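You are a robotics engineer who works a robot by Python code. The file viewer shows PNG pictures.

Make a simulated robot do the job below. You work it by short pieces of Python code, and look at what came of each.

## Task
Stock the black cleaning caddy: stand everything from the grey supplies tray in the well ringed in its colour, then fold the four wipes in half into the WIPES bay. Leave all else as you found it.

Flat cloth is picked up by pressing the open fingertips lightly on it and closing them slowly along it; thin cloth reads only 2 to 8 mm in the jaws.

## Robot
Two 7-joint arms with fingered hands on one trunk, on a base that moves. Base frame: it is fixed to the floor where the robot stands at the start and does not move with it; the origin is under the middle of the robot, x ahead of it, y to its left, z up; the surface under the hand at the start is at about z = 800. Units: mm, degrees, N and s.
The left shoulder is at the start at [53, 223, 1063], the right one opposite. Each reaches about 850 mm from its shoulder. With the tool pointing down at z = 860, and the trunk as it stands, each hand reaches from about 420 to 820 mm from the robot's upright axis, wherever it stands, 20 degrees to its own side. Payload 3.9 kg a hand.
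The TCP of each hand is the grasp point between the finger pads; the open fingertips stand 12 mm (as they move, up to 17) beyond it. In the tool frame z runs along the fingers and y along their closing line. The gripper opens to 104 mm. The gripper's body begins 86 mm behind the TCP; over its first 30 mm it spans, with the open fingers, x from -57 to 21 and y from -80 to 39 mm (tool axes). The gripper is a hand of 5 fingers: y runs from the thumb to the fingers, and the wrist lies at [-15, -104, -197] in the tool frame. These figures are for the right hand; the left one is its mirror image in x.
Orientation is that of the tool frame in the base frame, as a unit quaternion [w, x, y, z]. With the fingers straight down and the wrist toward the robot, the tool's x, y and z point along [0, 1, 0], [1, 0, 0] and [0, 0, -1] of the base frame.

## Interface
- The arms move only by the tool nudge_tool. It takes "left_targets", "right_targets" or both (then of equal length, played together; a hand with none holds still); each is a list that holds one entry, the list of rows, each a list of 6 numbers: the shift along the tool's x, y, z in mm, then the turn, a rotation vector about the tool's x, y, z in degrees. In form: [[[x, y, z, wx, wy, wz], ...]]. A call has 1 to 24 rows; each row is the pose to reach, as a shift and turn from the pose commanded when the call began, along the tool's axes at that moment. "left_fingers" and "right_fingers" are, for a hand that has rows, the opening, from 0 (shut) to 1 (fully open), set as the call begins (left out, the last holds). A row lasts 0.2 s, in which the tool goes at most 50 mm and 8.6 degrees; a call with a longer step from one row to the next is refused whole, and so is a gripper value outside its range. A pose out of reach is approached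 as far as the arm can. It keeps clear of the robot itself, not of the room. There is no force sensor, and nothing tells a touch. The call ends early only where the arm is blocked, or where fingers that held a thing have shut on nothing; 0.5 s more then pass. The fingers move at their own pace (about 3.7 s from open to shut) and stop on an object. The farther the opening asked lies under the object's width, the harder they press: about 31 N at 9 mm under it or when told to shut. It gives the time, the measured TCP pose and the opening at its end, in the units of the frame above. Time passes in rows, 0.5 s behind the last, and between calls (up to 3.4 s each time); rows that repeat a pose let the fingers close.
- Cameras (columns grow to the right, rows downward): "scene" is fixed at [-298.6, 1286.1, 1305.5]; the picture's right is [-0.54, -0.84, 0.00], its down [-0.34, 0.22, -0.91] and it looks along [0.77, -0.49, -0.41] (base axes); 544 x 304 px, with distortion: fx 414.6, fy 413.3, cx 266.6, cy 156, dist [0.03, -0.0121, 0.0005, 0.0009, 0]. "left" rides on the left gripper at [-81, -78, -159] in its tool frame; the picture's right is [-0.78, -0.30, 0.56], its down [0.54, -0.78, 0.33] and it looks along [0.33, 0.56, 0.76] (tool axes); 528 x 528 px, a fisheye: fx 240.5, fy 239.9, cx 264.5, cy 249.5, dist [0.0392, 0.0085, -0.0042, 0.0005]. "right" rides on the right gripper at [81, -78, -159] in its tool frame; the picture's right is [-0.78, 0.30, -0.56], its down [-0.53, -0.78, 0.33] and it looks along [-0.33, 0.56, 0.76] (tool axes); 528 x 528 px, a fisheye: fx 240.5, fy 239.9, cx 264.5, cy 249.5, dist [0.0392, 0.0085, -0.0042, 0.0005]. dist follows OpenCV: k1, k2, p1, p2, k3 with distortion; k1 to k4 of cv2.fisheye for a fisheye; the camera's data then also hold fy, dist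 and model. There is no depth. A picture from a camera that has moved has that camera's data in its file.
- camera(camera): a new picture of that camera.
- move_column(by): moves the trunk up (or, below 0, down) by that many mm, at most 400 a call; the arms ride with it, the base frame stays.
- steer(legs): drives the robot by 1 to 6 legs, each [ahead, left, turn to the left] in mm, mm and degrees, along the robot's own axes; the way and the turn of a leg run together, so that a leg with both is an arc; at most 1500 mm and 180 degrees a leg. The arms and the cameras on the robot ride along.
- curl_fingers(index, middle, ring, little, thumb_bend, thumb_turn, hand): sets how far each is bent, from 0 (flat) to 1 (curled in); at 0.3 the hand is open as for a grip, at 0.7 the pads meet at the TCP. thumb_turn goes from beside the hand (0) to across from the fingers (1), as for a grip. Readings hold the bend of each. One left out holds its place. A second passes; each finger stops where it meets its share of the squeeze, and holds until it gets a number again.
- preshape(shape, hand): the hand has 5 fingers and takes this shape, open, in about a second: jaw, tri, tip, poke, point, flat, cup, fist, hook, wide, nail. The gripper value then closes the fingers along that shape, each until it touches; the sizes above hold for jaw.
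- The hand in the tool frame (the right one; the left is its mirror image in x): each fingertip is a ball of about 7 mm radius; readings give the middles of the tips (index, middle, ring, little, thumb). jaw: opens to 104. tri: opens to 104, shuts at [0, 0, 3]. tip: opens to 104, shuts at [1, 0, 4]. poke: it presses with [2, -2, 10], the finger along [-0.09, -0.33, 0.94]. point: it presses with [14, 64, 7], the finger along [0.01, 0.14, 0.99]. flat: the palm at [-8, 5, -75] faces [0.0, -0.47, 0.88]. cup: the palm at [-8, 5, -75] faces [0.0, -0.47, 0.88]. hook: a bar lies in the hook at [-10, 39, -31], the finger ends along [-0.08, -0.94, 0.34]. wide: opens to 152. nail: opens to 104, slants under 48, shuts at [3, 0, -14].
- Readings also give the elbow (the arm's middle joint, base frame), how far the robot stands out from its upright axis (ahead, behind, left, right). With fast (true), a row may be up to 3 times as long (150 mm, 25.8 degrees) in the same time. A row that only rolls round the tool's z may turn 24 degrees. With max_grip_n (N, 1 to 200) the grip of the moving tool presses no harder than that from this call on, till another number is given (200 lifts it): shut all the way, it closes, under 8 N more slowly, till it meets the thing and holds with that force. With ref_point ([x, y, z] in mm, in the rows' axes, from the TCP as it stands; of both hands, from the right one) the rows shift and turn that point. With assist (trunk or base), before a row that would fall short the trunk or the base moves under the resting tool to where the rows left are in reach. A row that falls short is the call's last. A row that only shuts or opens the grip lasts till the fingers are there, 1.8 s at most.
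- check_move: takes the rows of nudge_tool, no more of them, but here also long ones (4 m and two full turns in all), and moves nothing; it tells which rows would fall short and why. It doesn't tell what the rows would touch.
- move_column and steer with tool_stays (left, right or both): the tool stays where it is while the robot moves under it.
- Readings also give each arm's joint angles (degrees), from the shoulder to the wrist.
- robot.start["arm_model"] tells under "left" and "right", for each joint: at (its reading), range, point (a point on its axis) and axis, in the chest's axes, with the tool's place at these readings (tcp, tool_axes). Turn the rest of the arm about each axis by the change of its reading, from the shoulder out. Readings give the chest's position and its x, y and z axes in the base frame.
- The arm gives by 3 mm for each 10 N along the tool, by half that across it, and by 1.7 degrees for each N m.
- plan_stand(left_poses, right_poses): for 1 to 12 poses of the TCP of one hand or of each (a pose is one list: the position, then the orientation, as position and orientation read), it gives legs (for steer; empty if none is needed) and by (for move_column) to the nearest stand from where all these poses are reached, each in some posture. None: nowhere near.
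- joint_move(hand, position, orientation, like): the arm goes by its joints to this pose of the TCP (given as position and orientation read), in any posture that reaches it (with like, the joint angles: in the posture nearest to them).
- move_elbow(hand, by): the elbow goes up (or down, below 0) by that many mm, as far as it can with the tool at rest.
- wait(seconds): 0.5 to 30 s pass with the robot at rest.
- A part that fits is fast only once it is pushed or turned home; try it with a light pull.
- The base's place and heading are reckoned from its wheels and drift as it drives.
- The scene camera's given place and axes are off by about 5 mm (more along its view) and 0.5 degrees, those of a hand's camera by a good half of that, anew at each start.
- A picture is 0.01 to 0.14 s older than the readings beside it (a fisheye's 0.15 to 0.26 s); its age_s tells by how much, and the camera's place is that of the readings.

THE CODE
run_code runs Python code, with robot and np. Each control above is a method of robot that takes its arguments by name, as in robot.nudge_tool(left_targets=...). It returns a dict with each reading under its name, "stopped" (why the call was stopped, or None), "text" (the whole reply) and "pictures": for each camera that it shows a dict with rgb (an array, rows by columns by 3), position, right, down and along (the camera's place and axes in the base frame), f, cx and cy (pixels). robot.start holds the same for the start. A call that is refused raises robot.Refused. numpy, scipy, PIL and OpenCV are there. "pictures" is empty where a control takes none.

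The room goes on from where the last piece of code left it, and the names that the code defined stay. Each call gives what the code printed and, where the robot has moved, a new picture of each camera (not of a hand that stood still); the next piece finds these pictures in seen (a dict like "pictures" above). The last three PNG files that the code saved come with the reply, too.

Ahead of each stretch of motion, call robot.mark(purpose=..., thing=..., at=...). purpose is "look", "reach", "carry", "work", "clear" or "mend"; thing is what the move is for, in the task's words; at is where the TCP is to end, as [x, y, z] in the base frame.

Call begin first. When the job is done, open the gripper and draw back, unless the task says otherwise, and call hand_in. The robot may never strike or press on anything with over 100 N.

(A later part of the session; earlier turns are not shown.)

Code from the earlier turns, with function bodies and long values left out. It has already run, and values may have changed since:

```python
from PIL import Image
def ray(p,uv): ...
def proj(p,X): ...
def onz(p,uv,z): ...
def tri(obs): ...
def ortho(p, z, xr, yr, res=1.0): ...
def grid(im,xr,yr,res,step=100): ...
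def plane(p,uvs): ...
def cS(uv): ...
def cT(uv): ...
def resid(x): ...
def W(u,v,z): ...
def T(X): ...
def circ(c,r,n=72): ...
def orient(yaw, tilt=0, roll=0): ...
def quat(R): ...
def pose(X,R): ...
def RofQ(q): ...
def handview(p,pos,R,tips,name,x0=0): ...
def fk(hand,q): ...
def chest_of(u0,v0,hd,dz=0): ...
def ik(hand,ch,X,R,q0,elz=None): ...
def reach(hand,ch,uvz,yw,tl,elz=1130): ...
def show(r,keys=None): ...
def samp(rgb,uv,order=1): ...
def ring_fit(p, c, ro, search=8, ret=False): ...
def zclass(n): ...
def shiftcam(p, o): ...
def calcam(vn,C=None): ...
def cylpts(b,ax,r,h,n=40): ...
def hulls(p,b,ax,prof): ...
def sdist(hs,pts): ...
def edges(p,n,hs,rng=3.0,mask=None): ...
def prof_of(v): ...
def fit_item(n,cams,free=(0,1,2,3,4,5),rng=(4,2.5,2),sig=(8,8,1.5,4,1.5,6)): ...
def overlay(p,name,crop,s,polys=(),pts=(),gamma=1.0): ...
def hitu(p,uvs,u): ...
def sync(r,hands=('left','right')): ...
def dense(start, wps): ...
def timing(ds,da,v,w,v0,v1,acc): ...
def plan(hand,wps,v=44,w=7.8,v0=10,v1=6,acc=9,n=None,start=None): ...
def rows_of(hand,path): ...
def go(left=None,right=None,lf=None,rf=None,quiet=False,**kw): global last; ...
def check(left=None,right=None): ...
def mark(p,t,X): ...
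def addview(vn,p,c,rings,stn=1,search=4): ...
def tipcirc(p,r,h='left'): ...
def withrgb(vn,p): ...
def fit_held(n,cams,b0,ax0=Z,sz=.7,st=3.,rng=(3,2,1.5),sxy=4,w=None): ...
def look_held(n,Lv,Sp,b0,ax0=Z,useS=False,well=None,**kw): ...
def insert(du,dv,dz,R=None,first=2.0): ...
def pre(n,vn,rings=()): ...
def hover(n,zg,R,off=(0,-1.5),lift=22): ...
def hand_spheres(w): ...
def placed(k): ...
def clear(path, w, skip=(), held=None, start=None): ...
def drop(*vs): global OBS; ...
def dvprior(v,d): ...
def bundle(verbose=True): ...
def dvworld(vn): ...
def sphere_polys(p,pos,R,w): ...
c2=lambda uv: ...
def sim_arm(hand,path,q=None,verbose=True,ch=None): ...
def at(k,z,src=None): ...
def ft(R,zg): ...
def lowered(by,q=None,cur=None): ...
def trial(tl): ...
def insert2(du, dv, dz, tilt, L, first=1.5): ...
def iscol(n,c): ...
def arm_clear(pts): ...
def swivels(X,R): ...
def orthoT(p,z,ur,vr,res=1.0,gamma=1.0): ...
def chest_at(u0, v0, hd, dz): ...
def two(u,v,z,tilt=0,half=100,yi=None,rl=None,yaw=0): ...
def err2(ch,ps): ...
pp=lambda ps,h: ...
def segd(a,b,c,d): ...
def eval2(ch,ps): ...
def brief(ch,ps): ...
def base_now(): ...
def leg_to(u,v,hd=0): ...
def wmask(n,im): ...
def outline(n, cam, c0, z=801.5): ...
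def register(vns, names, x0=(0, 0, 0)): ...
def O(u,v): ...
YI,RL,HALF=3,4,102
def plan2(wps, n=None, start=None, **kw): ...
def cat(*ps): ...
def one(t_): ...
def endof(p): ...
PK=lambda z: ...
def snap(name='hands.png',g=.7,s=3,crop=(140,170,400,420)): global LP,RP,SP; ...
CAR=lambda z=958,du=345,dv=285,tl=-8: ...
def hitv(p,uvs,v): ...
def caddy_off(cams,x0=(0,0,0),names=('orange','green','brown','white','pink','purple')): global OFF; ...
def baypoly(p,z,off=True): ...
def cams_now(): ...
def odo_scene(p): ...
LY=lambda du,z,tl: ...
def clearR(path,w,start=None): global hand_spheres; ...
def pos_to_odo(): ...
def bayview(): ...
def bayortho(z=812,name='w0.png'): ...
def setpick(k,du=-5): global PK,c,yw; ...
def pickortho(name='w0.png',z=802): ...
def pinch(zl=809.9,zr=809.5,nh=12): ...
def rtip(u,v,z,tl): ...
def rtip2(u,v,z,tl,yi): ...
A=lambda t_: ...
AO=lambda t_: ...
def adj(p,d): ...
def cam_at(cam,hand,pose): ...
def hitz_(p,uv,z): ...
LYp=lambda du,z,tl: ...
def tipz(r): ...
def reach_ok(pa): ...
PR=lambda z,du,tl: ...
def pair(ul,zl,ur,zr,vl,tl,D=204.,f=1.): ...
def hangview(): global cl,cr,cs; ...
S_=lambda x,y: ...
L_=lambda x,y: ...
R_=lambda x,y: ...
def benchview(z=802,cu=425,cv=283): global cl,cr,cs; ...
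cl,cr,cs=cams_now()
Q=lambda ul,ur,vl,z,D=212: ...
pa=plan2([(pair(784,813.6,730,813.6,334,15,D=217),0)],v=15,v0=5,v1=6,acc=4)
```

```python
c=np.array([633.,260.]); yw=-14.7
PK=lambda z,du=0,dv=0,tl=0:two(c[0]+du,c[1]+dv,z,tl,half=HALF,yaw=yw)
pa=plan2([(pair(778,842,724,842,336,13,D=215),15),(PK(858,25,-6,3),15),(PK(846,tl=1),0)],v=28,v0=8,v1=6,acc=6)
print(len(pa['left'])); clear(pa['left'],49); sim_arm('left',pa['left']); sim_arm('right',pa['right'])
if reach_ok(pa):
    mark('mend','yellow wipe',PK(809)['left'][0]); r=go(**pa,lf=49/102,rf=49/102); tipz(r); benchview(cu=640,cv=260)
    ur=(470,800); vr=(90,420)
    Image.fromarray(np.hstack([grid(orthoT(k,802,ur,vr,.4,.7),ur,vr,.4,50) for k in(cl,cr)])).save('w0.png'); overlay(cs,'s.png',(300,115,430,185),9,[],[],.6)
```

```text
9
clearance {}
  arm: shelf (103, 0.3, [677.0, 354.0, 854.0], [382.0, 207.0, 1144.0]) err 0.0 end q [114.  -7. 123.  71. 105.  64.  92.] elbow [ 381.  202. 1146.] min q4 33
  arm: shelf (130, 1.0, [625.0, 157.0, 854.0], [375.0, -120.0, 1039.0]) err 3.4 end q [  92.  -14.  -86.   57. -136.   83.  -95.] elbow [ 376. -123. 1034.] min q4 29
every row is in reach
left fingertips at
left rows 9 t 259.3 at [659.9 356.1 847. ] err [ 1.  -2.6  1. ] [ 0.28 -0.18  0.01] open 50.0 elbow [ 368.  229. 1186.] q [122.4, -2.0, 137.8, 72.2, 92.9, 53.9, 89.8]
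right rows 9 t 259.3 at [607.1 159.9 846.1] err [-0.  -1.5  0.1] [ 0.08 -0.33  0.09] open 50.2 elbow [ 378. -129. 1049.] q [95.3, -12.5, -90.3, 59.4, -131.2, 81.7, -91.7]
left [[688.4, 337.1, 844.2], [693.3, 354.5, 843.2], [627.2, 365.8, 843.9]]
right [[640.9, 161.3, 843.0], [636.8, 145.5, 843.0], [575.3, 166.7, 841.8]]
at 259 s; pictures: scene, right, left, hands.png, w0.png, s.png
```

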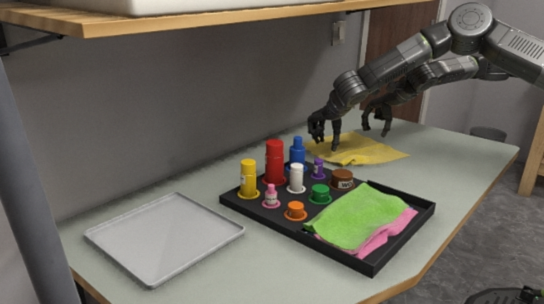

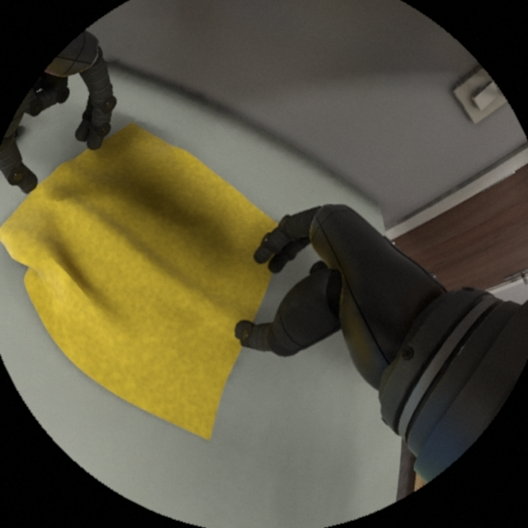

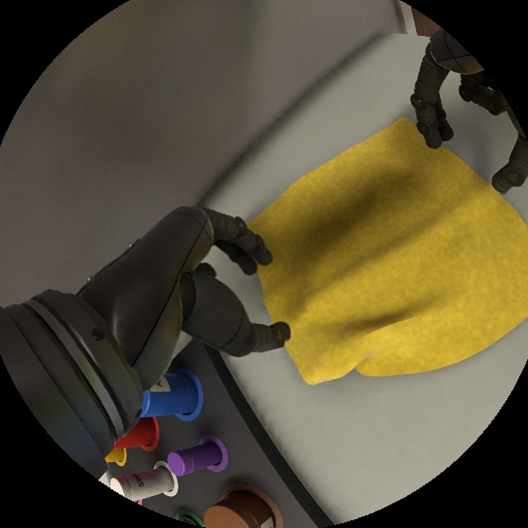

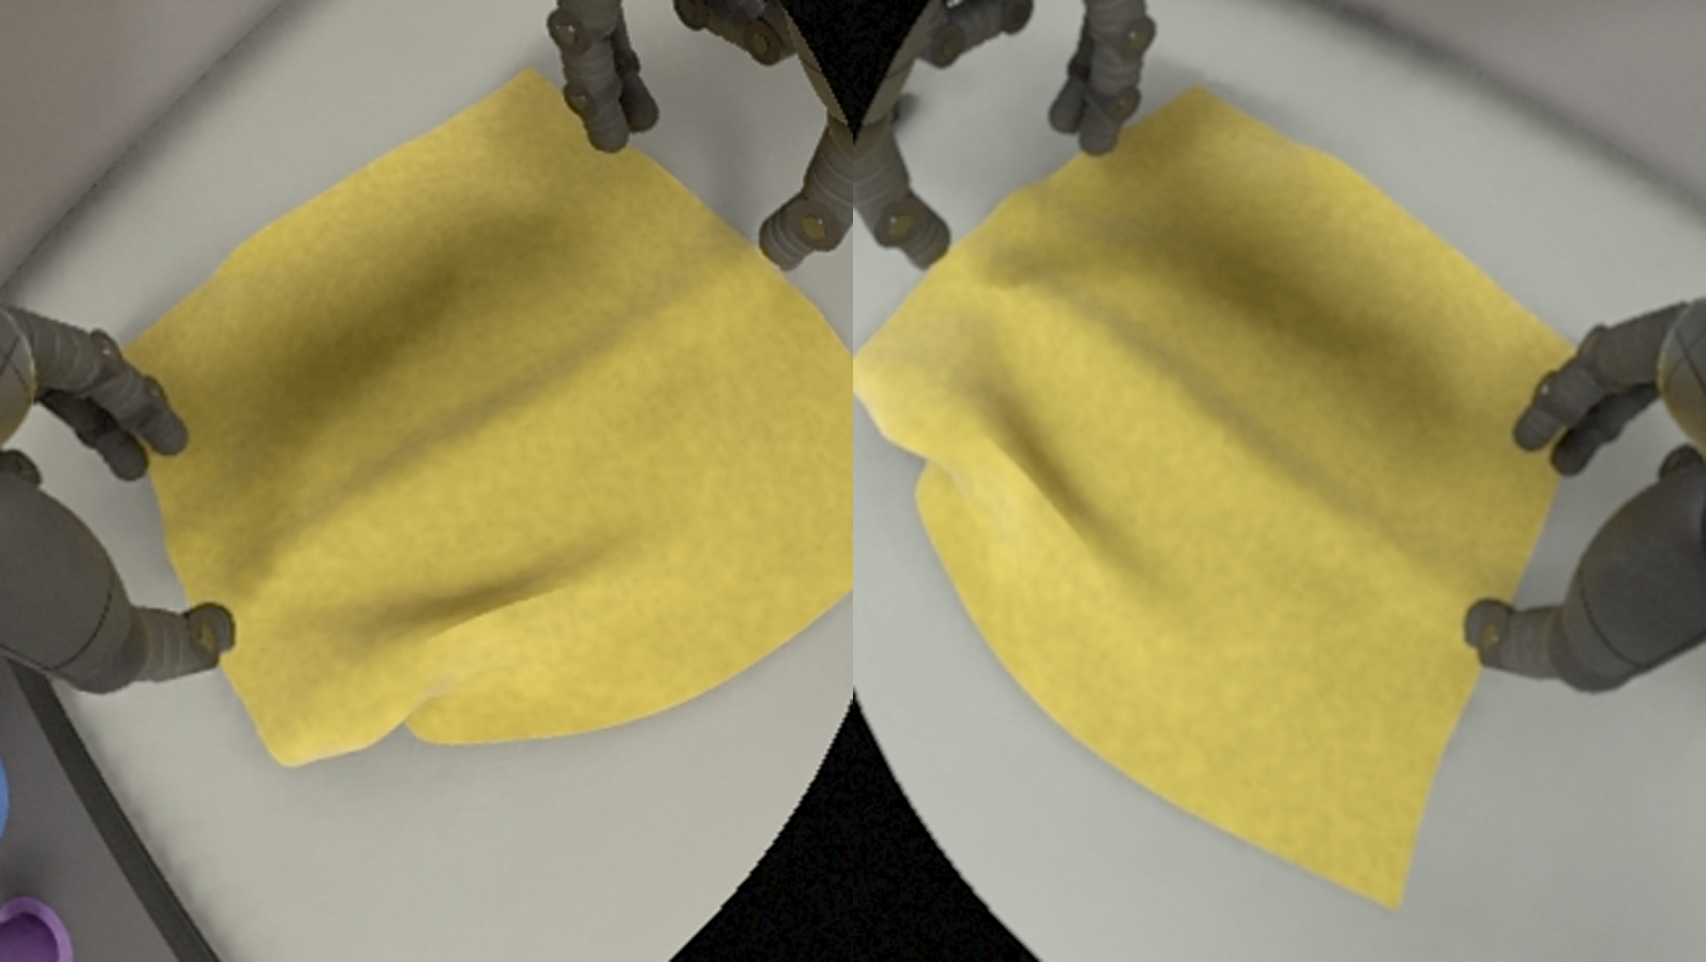

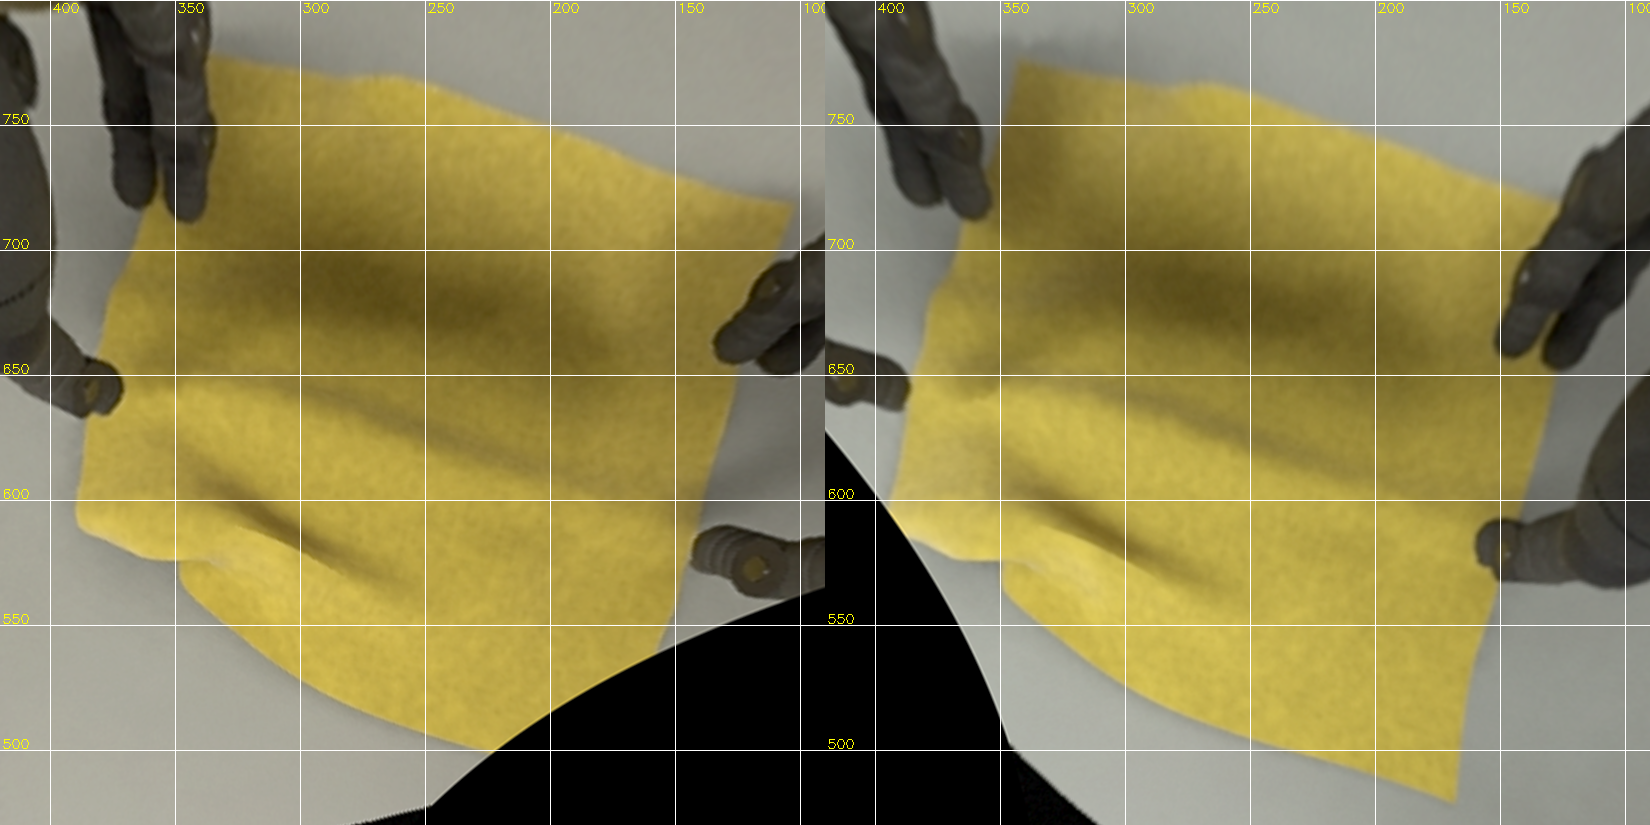

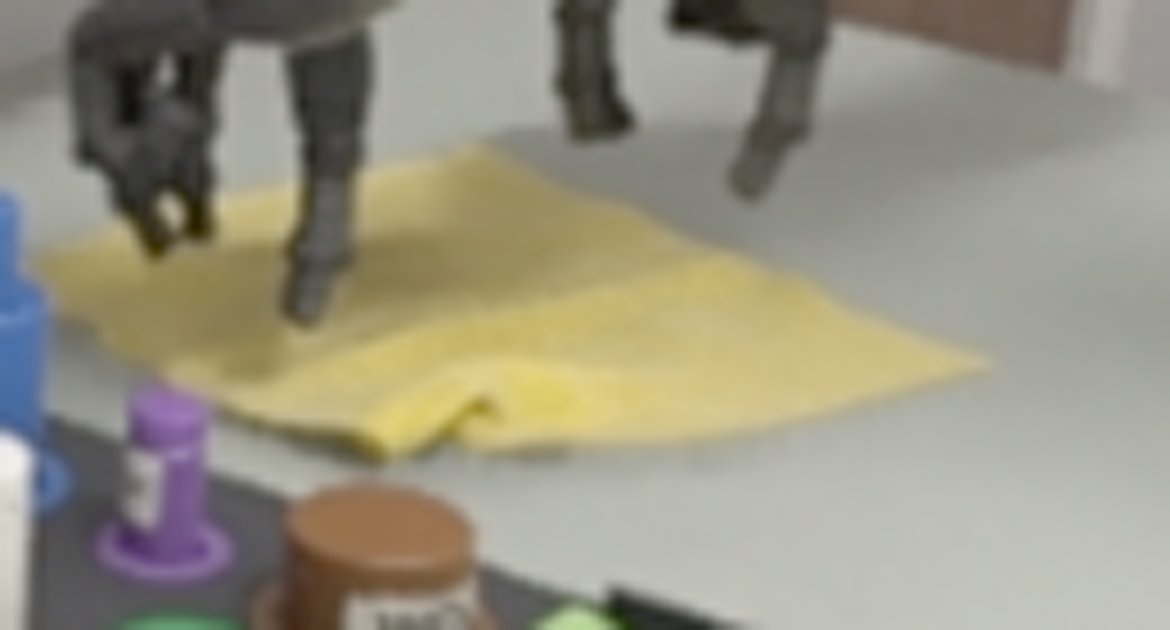

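```python
c=np.array([629.,260.5]); yw=-14.6
pa=cat(plan2([(PK(821,tl=1),0)],v=14,v0=8,v1=8,acc=5),one(PK(815.5,tl=1)),one(PK(811,tl=1)),one({'left':PK(808.2,tl=1)['left'],'right':PK(807.4,tl=1)['right']}))
print(len(pa['left']))
mark('mend','yellow wipe',pa['left'][-1][0]); r=go(**pa,lf=43/102,rf=43/102); tipz(r)
def flatview():
    global cl,cr,cs
    snap(s=4,crop=(180,200,380,400)); cl,cr,cs=cams_now(); ur=(470,800); vr=(90,420)
    Image.fromarray(np.hstack([grid(orthoT(k,802,ur,vr,.4,.7),ur,vr,.4,50) for k in(cl,cr)])).save('w0.png')
flatview()
```

```text
6
left rows 6 t 260.8 at [655.1 357.  812.6] err [ 0.4 -2.2  4.4] [ 0.28 -0.18 -0.09] open 44.3 elbow [ 375.  233. 1167.] q [118.9, -1.0, 139.3, 72.0, 96.1, 52.1, 86.0]
right rows 6 t 260.8 at [603.  160.9 811.7] err [-0.3 -0.9  4.3] [ 0.18 -0.27  0.15] open 44.0 elbow [ 377. -128. 1031.] q [92.1, -12.8, -92.9, 58.8, -133.1, 79.0, -89.8]
left [[680.5, 340.3, 809.8], [685.2, 356.0, 808.8], [626.2, 366.8, 809.2]]
right [[633.1, 163.9, 809.0], [630.1, 146.9, 807.9], [574.5, 167.4, 808.3]]
at 261 s; pictures: scene, right, left, hands.png, w0.png
```

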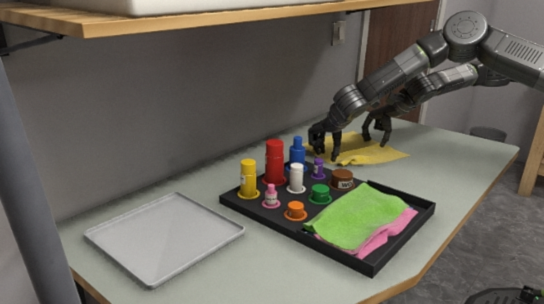

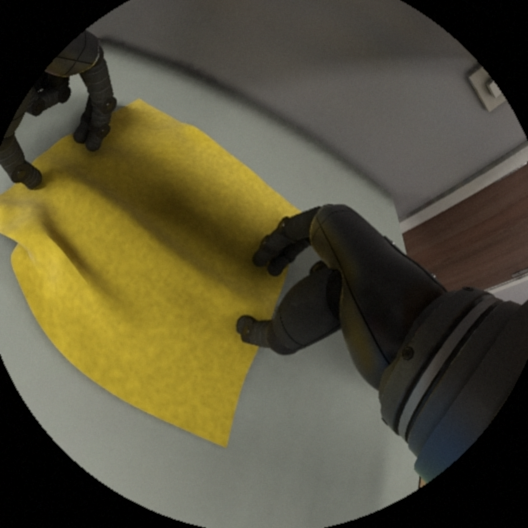

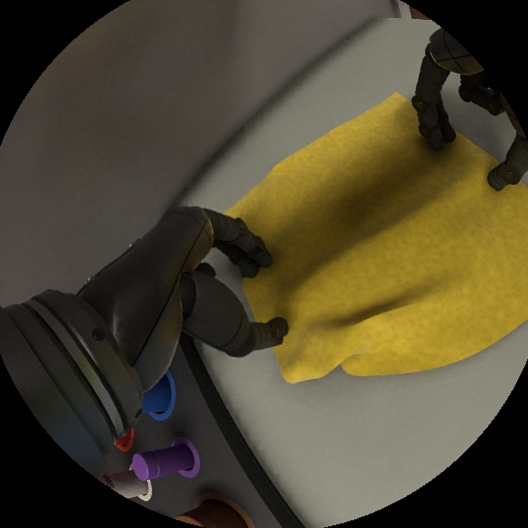

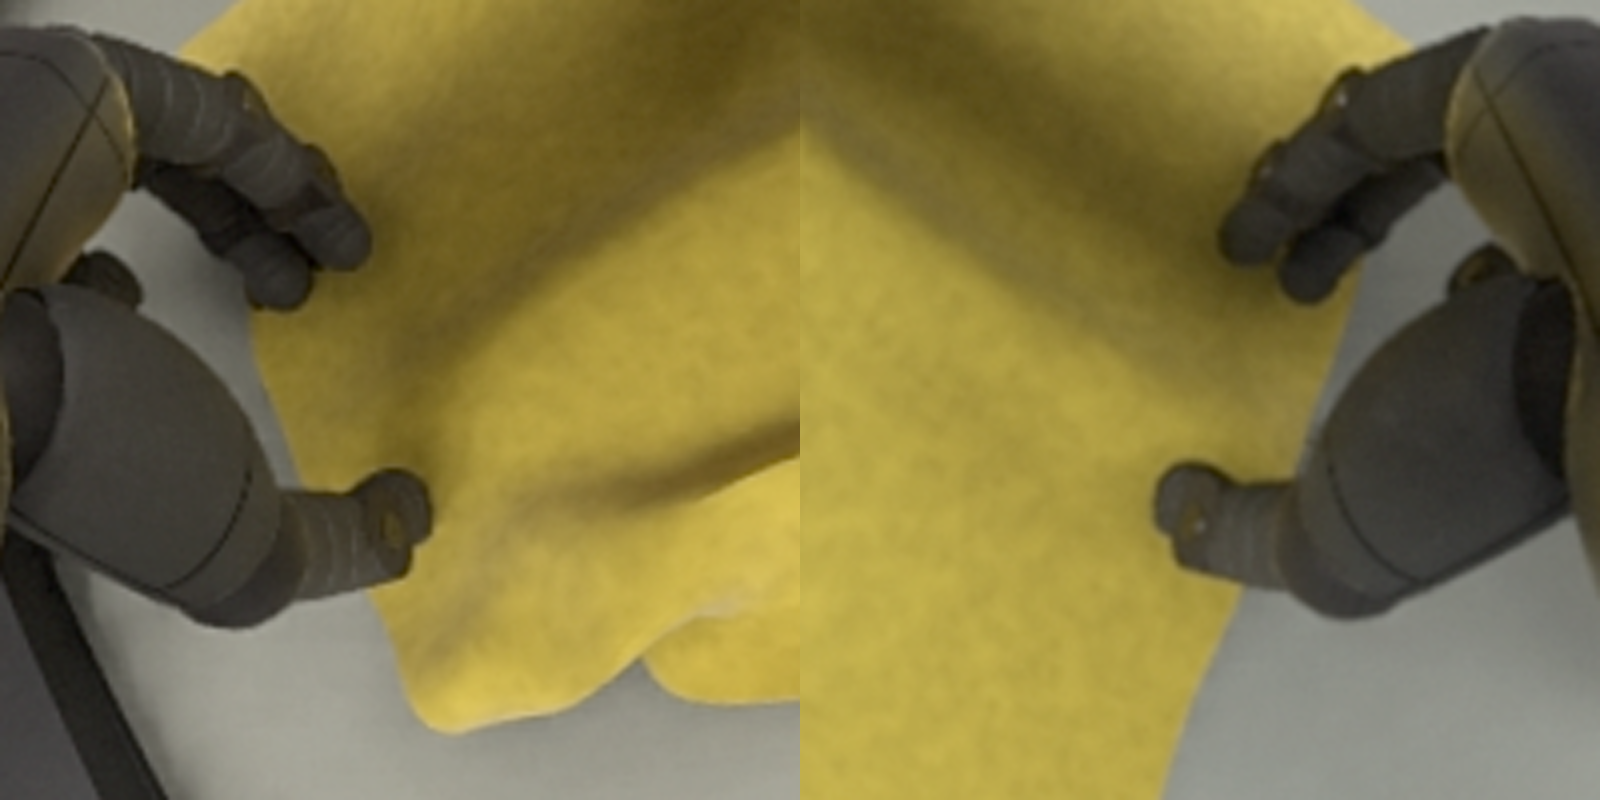

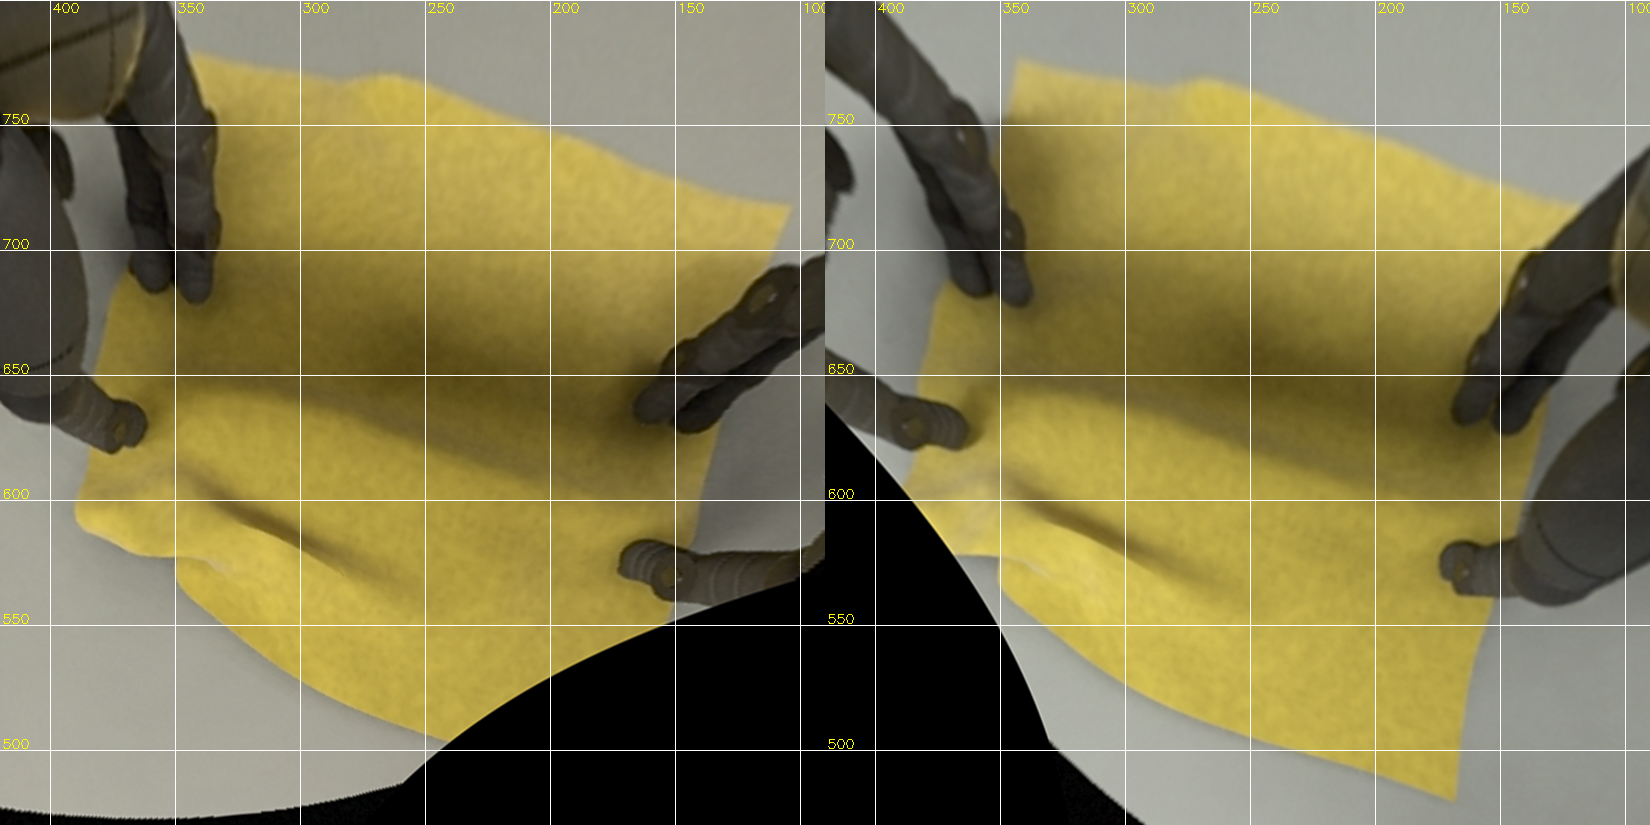

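```python
t_={'left':PK(808.2,tl=1)['left'],'right':PK(807.4,tl=1)['right']}
mark('work','yellow wipe',t_['left'][0])
r=go(**cat(*[one(t_)]*12),lf=0,rf=0,max_grip_n=22); show(r,['fingertips']); tipz(r); flatview()
```

```text
left rows 12 t 265.4 at [654.6 357.8 811.6] err [-0.1 -1.4  3.4] [ 0.38 -0.12 -0.09] open 0.0 elbow [ 376.  234. 1166.] q [118.8, -1.0, 139.3, 72.0, 96.1, 52.0, 85.9]
right rows 12 t 265.4 at [602.1 161.8 810.8] err [-1.1  0.1  3.4] [ 0.18 -0.27  0.15] open 0.0 elbow [ 376. -127. 1030.] q [92.0, -12.9, -92.9, 58.7, -133.1, 79.0, -89.8]
left_fingertips [[-8.1, -2.8, 3.2], [8.2, -4.9, 2.3], [24.7, -5.0, -64.7], [37.0, -6.2, -70.2], [-1.2, -15.8, 1.4]]
right_fingertips [[8.7, -1.6, 3.7], [-8.9, -2.9, 1.5], [-25.3, -3.8, -65.6], [-36.9, -5.7, -69.9], [0.2, -15.7, 2.4]]
left [[649.5, 350.8, 808.8], [652.5, 367.0, 808.7], [639.2, 361.4, 809.9]]
right [[602.4, 170.9, 807.7], [597.6, 153.8, 808.6], [586.9, 165.3, 808.0]]
at 265 s; pictures: scene, right, left, hands.png, w0.png
```

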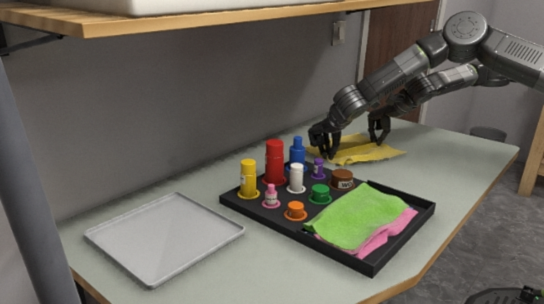

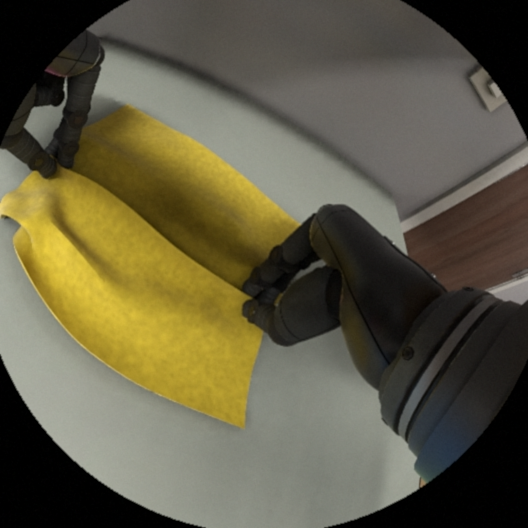

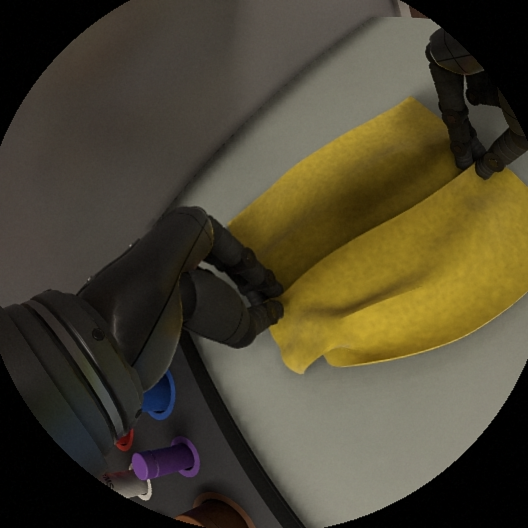

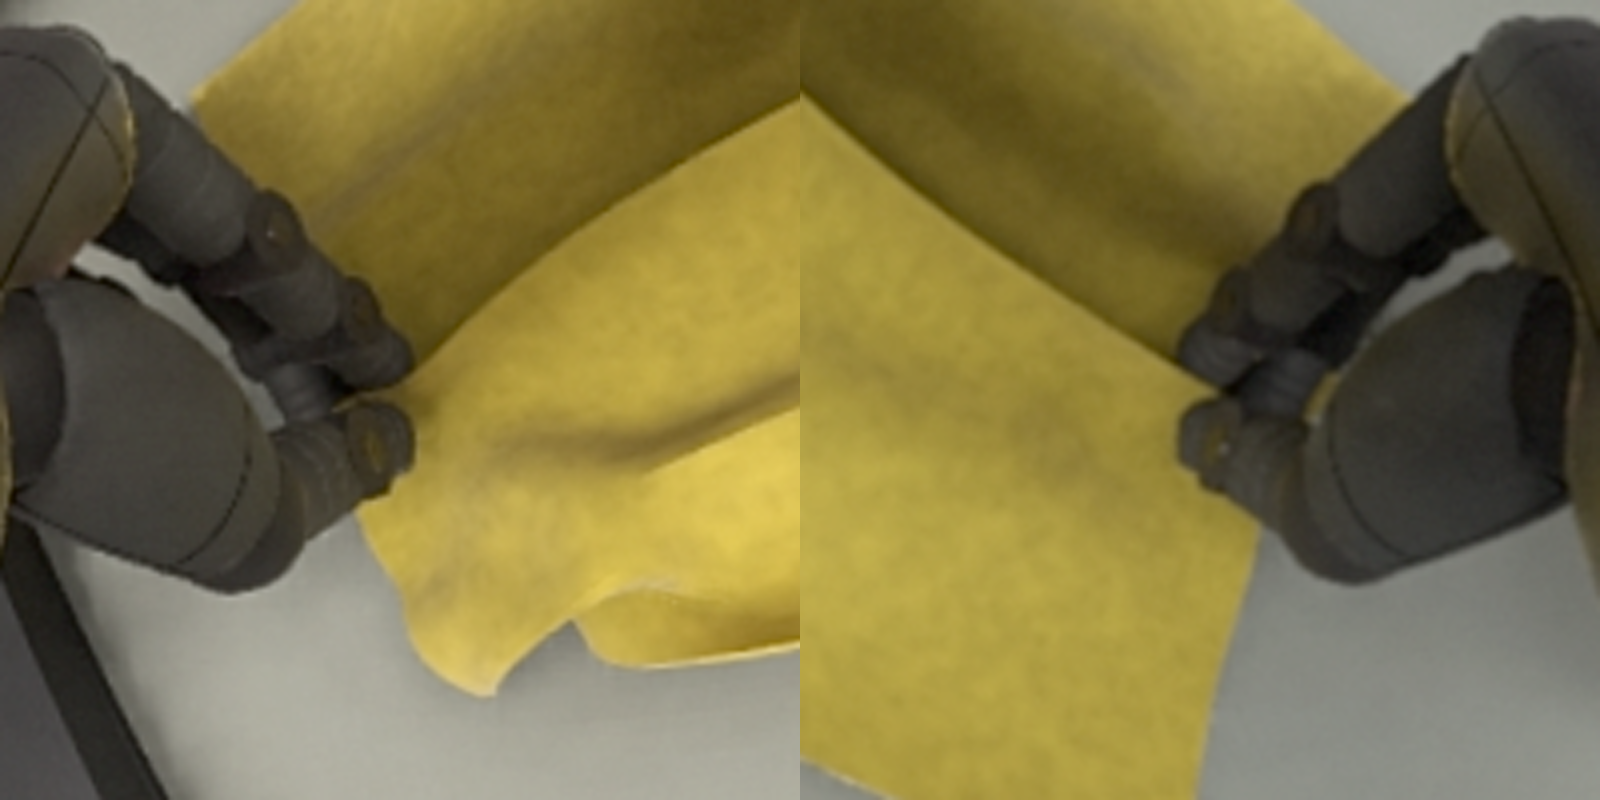

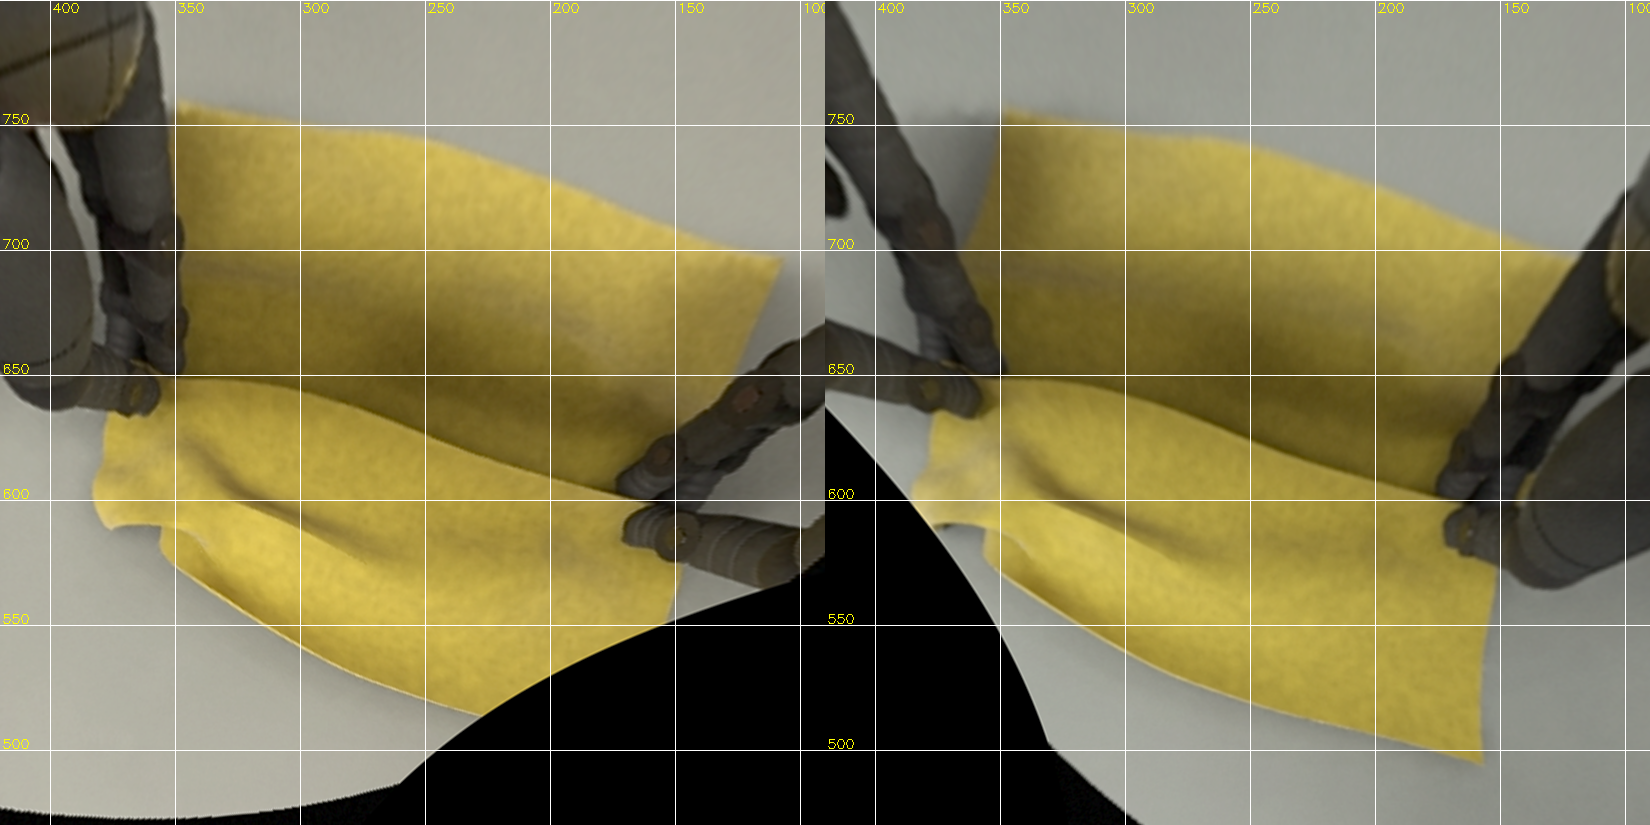

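```python
pa=plan2([(PK(830,tl=1),8),(PK(872,-4,1,0),0)],v=18,v0=6,v1=8,acc=5)
mark('carry','yellow wipe',CAR(972,340,290)['left'][0])
r=go(**pa); show(r,['fingertips']); benchview(cu=640,cv=260); overlay(cs,'s.png',(300,105,430,185),9,[],[],.6); ur=(470,800); vr=(90,420)
Image.fromarray(np.hstack([grid(orthoT(k,802,ur,vr,.4,.7),ur,vr,.4,50) for k in(cl,cr)])).save('w0.png')
```

```text
left rows 5 t 266.9 at [650.7 357.9 872.4] err [-0.  -2.3  0.4] [ 0.19 -0.01 -0.05] open 0.0 elbow [ 358.  233. 1210.] q [127.0, -1.2, 139.7, 73.9, 86.5, 53.3, 92.5]
right rows 5 t 266.9 at [598.8 162.1 872.9] err [-0.5 -0.7  0.9] [-0.07 -0.16  0.1 ] open 0.0 elbow [ 379. -131. 1065.] q [98.0, -12.3, -88.6, 60.7, -128.2, 84.2, -92.5]
left_fingertips [[-8.1, -2.8, 3.2], [8.2, -4.9, 2.3], [24.7, -5.0, -64.7], [37.0, -6.2, -70.2], [-2.4, -15.6, 2.1]]
right_fingertips [[6.8, -1.2, 3.0], [-8.9, -2.9, 1.5], [-25.3, -3.8, -65.6], [-36.9, -5.7, -69.9], [0.4, -14.8, 2.1]]
at 267 s; pictures: scene, right, left, hands.png, s.png, w0.png
```

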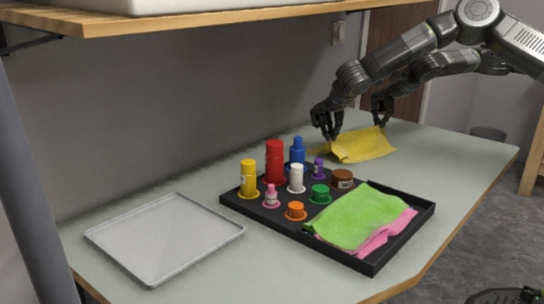

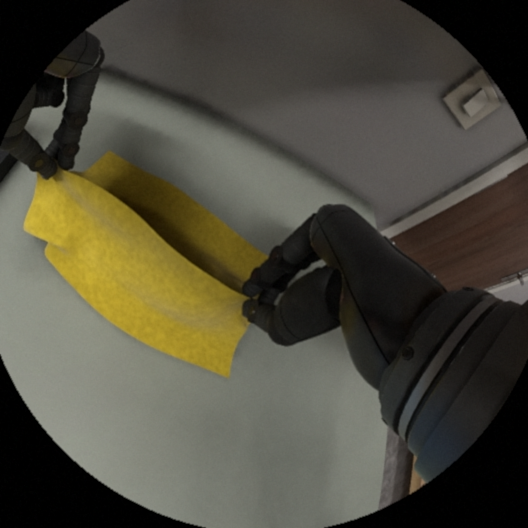

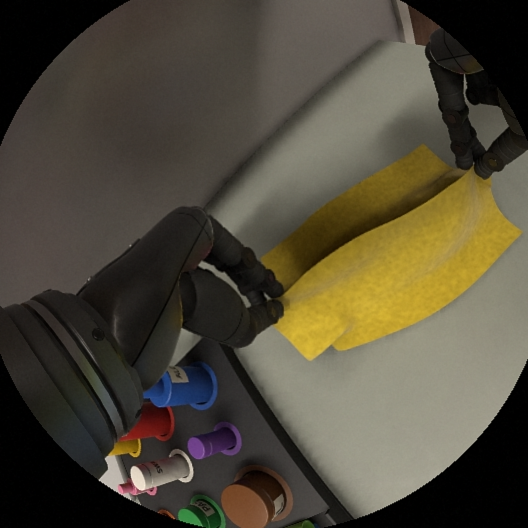

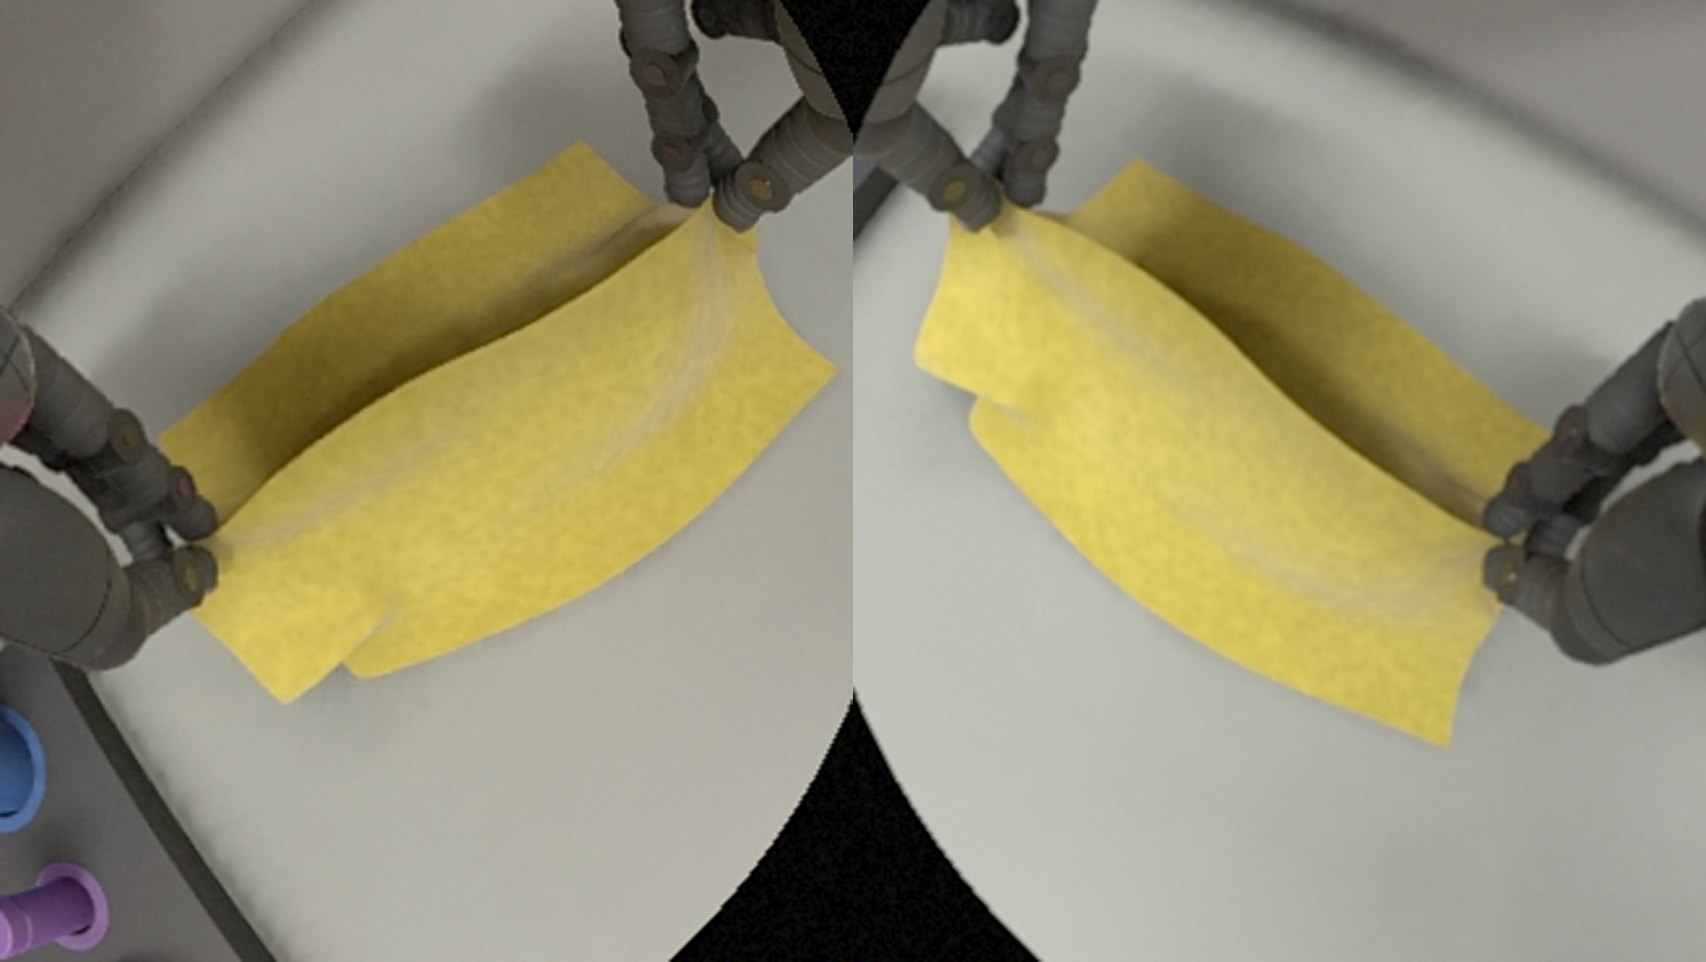

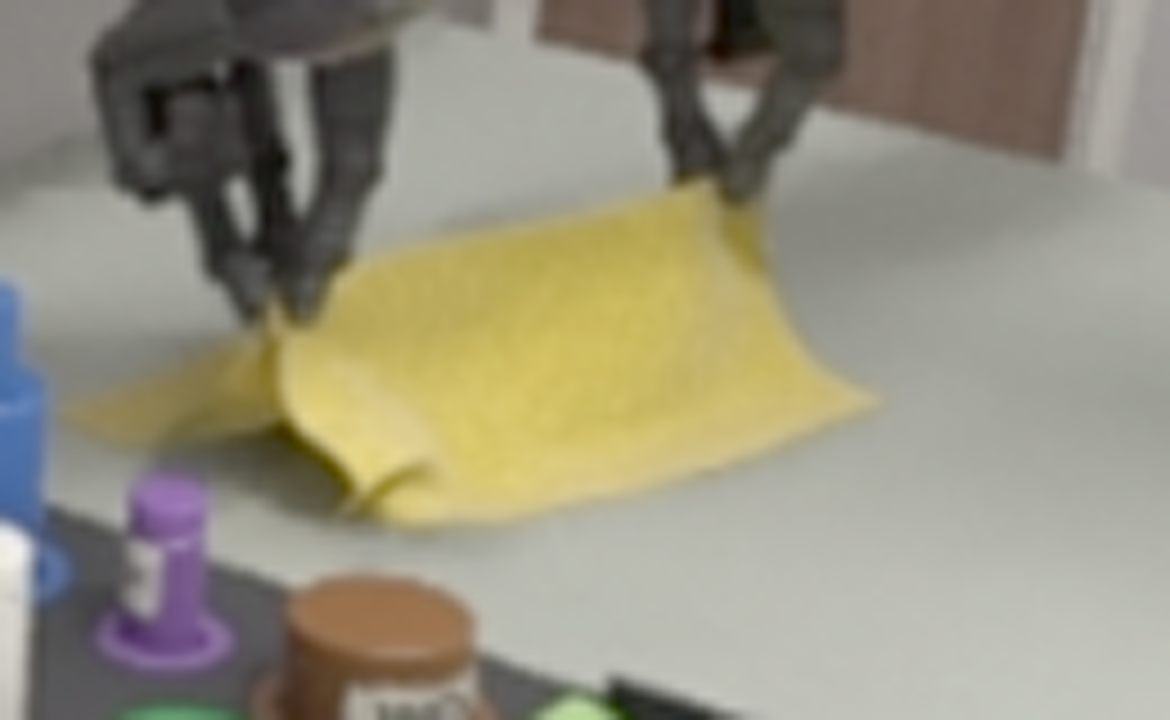

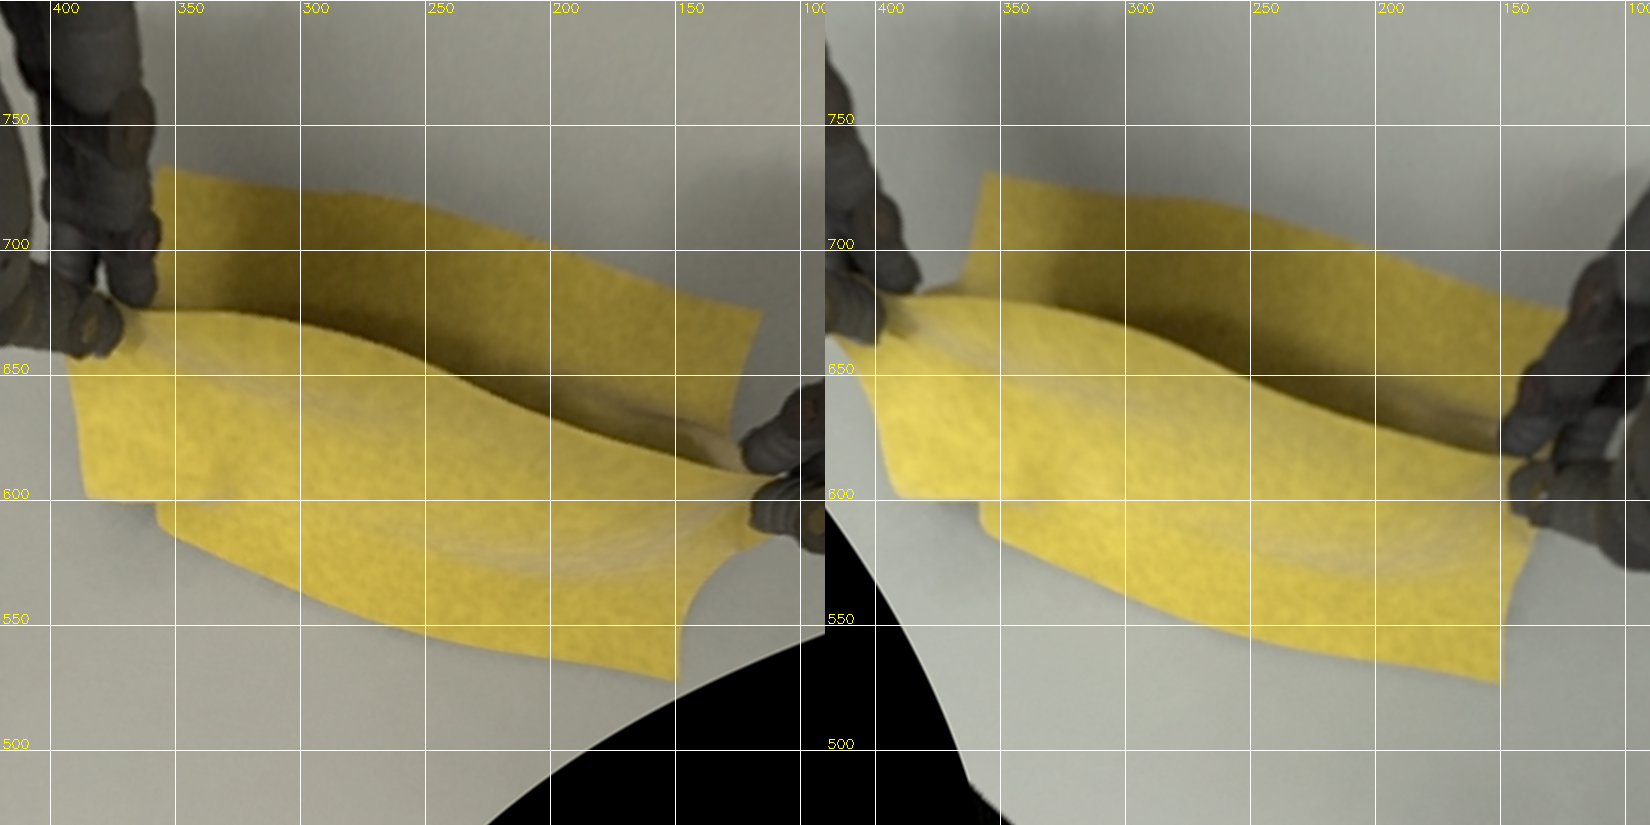

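```python
pa=plan2([(PK(936,-12,3,-2),30),(two(480,285,944,-6,half=HALF,yaw=-4),55),(CAR(974,342,284),0)],v=34,v0=10,v1=5,acc=6)
print(len(pa['left'])); clear(pa['left'],0); clearR(pa['right'],0); sim_arm('left',pa['left']); sim_arm('right',pa['right'])
if reach_ok(pa):
    mark('carry','yellow wipe',pa['left'][-1][0])
    r=go(**pa); show(r,['fingertips']); snap(); cl,cr,cs=cams_now(); overlay(cs,'s.png',(380,80,500,200),8,[],[],.7)
```

```text
14
clearance {'shelf': 35}
clearance {}
  arm: shelf (36, 1.0, [613.0, 367.0, 938.0], [336.0, 217.0, 1251.0]) err 0.0 end q [160. -12. 119. 128.  73.  60.  78.] elbow [ 229.  176. 1347.] min q4 73
  arm: shelf (52, 1.0, [575.0, 167.0, 935.0], [379.0, -129.0, 1096.0]) err 0.0 end q [ 106.  -13.  -74.   98. -111.  107.  -76.] elbow [ 376. -125. 1113.] min q4 59
every row is in reach
left fingertips at
left rows 14 t 270.3 at [354.7 388.7 974.9] err [ 0.4 -3.   0.9] [ 0.06 -0.23 -0.2 ] open 0.0 elbow [ 180.  204. 1371.] q [169.8, -6.8, 127.5, 128.0, 65.3, 49.2, 83.9]
right rows 14 t 270.3 at [354.5 186.1 973.8] err [ 0.1 -1.6 -0.2] [0.   0.22 0.11] open 0.0 elbow [ 350. -143. 1208.] q [124.9, -9.9, -88.2, 98.1, -93.8, 87.7, -72.1]
left_fingertips [[-8.1, -2.8, 3.2], [8.2, -4.9, 2.3], [24.7, -5.0, -64.7], [37.0, -6.2, -70.2], [-1.0, -14.7, 2.2]]
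right_fingertips [[6.8, -1.2, 3.0], [-8.9, -2.9, 1.5], [-25.3, -3.8, -65.6], [-36.9, -5.7, -69.9], [0.4, -14.8, 2.1]]
at 271 s; pictures: scene, right, left, hands.png, s.png
```

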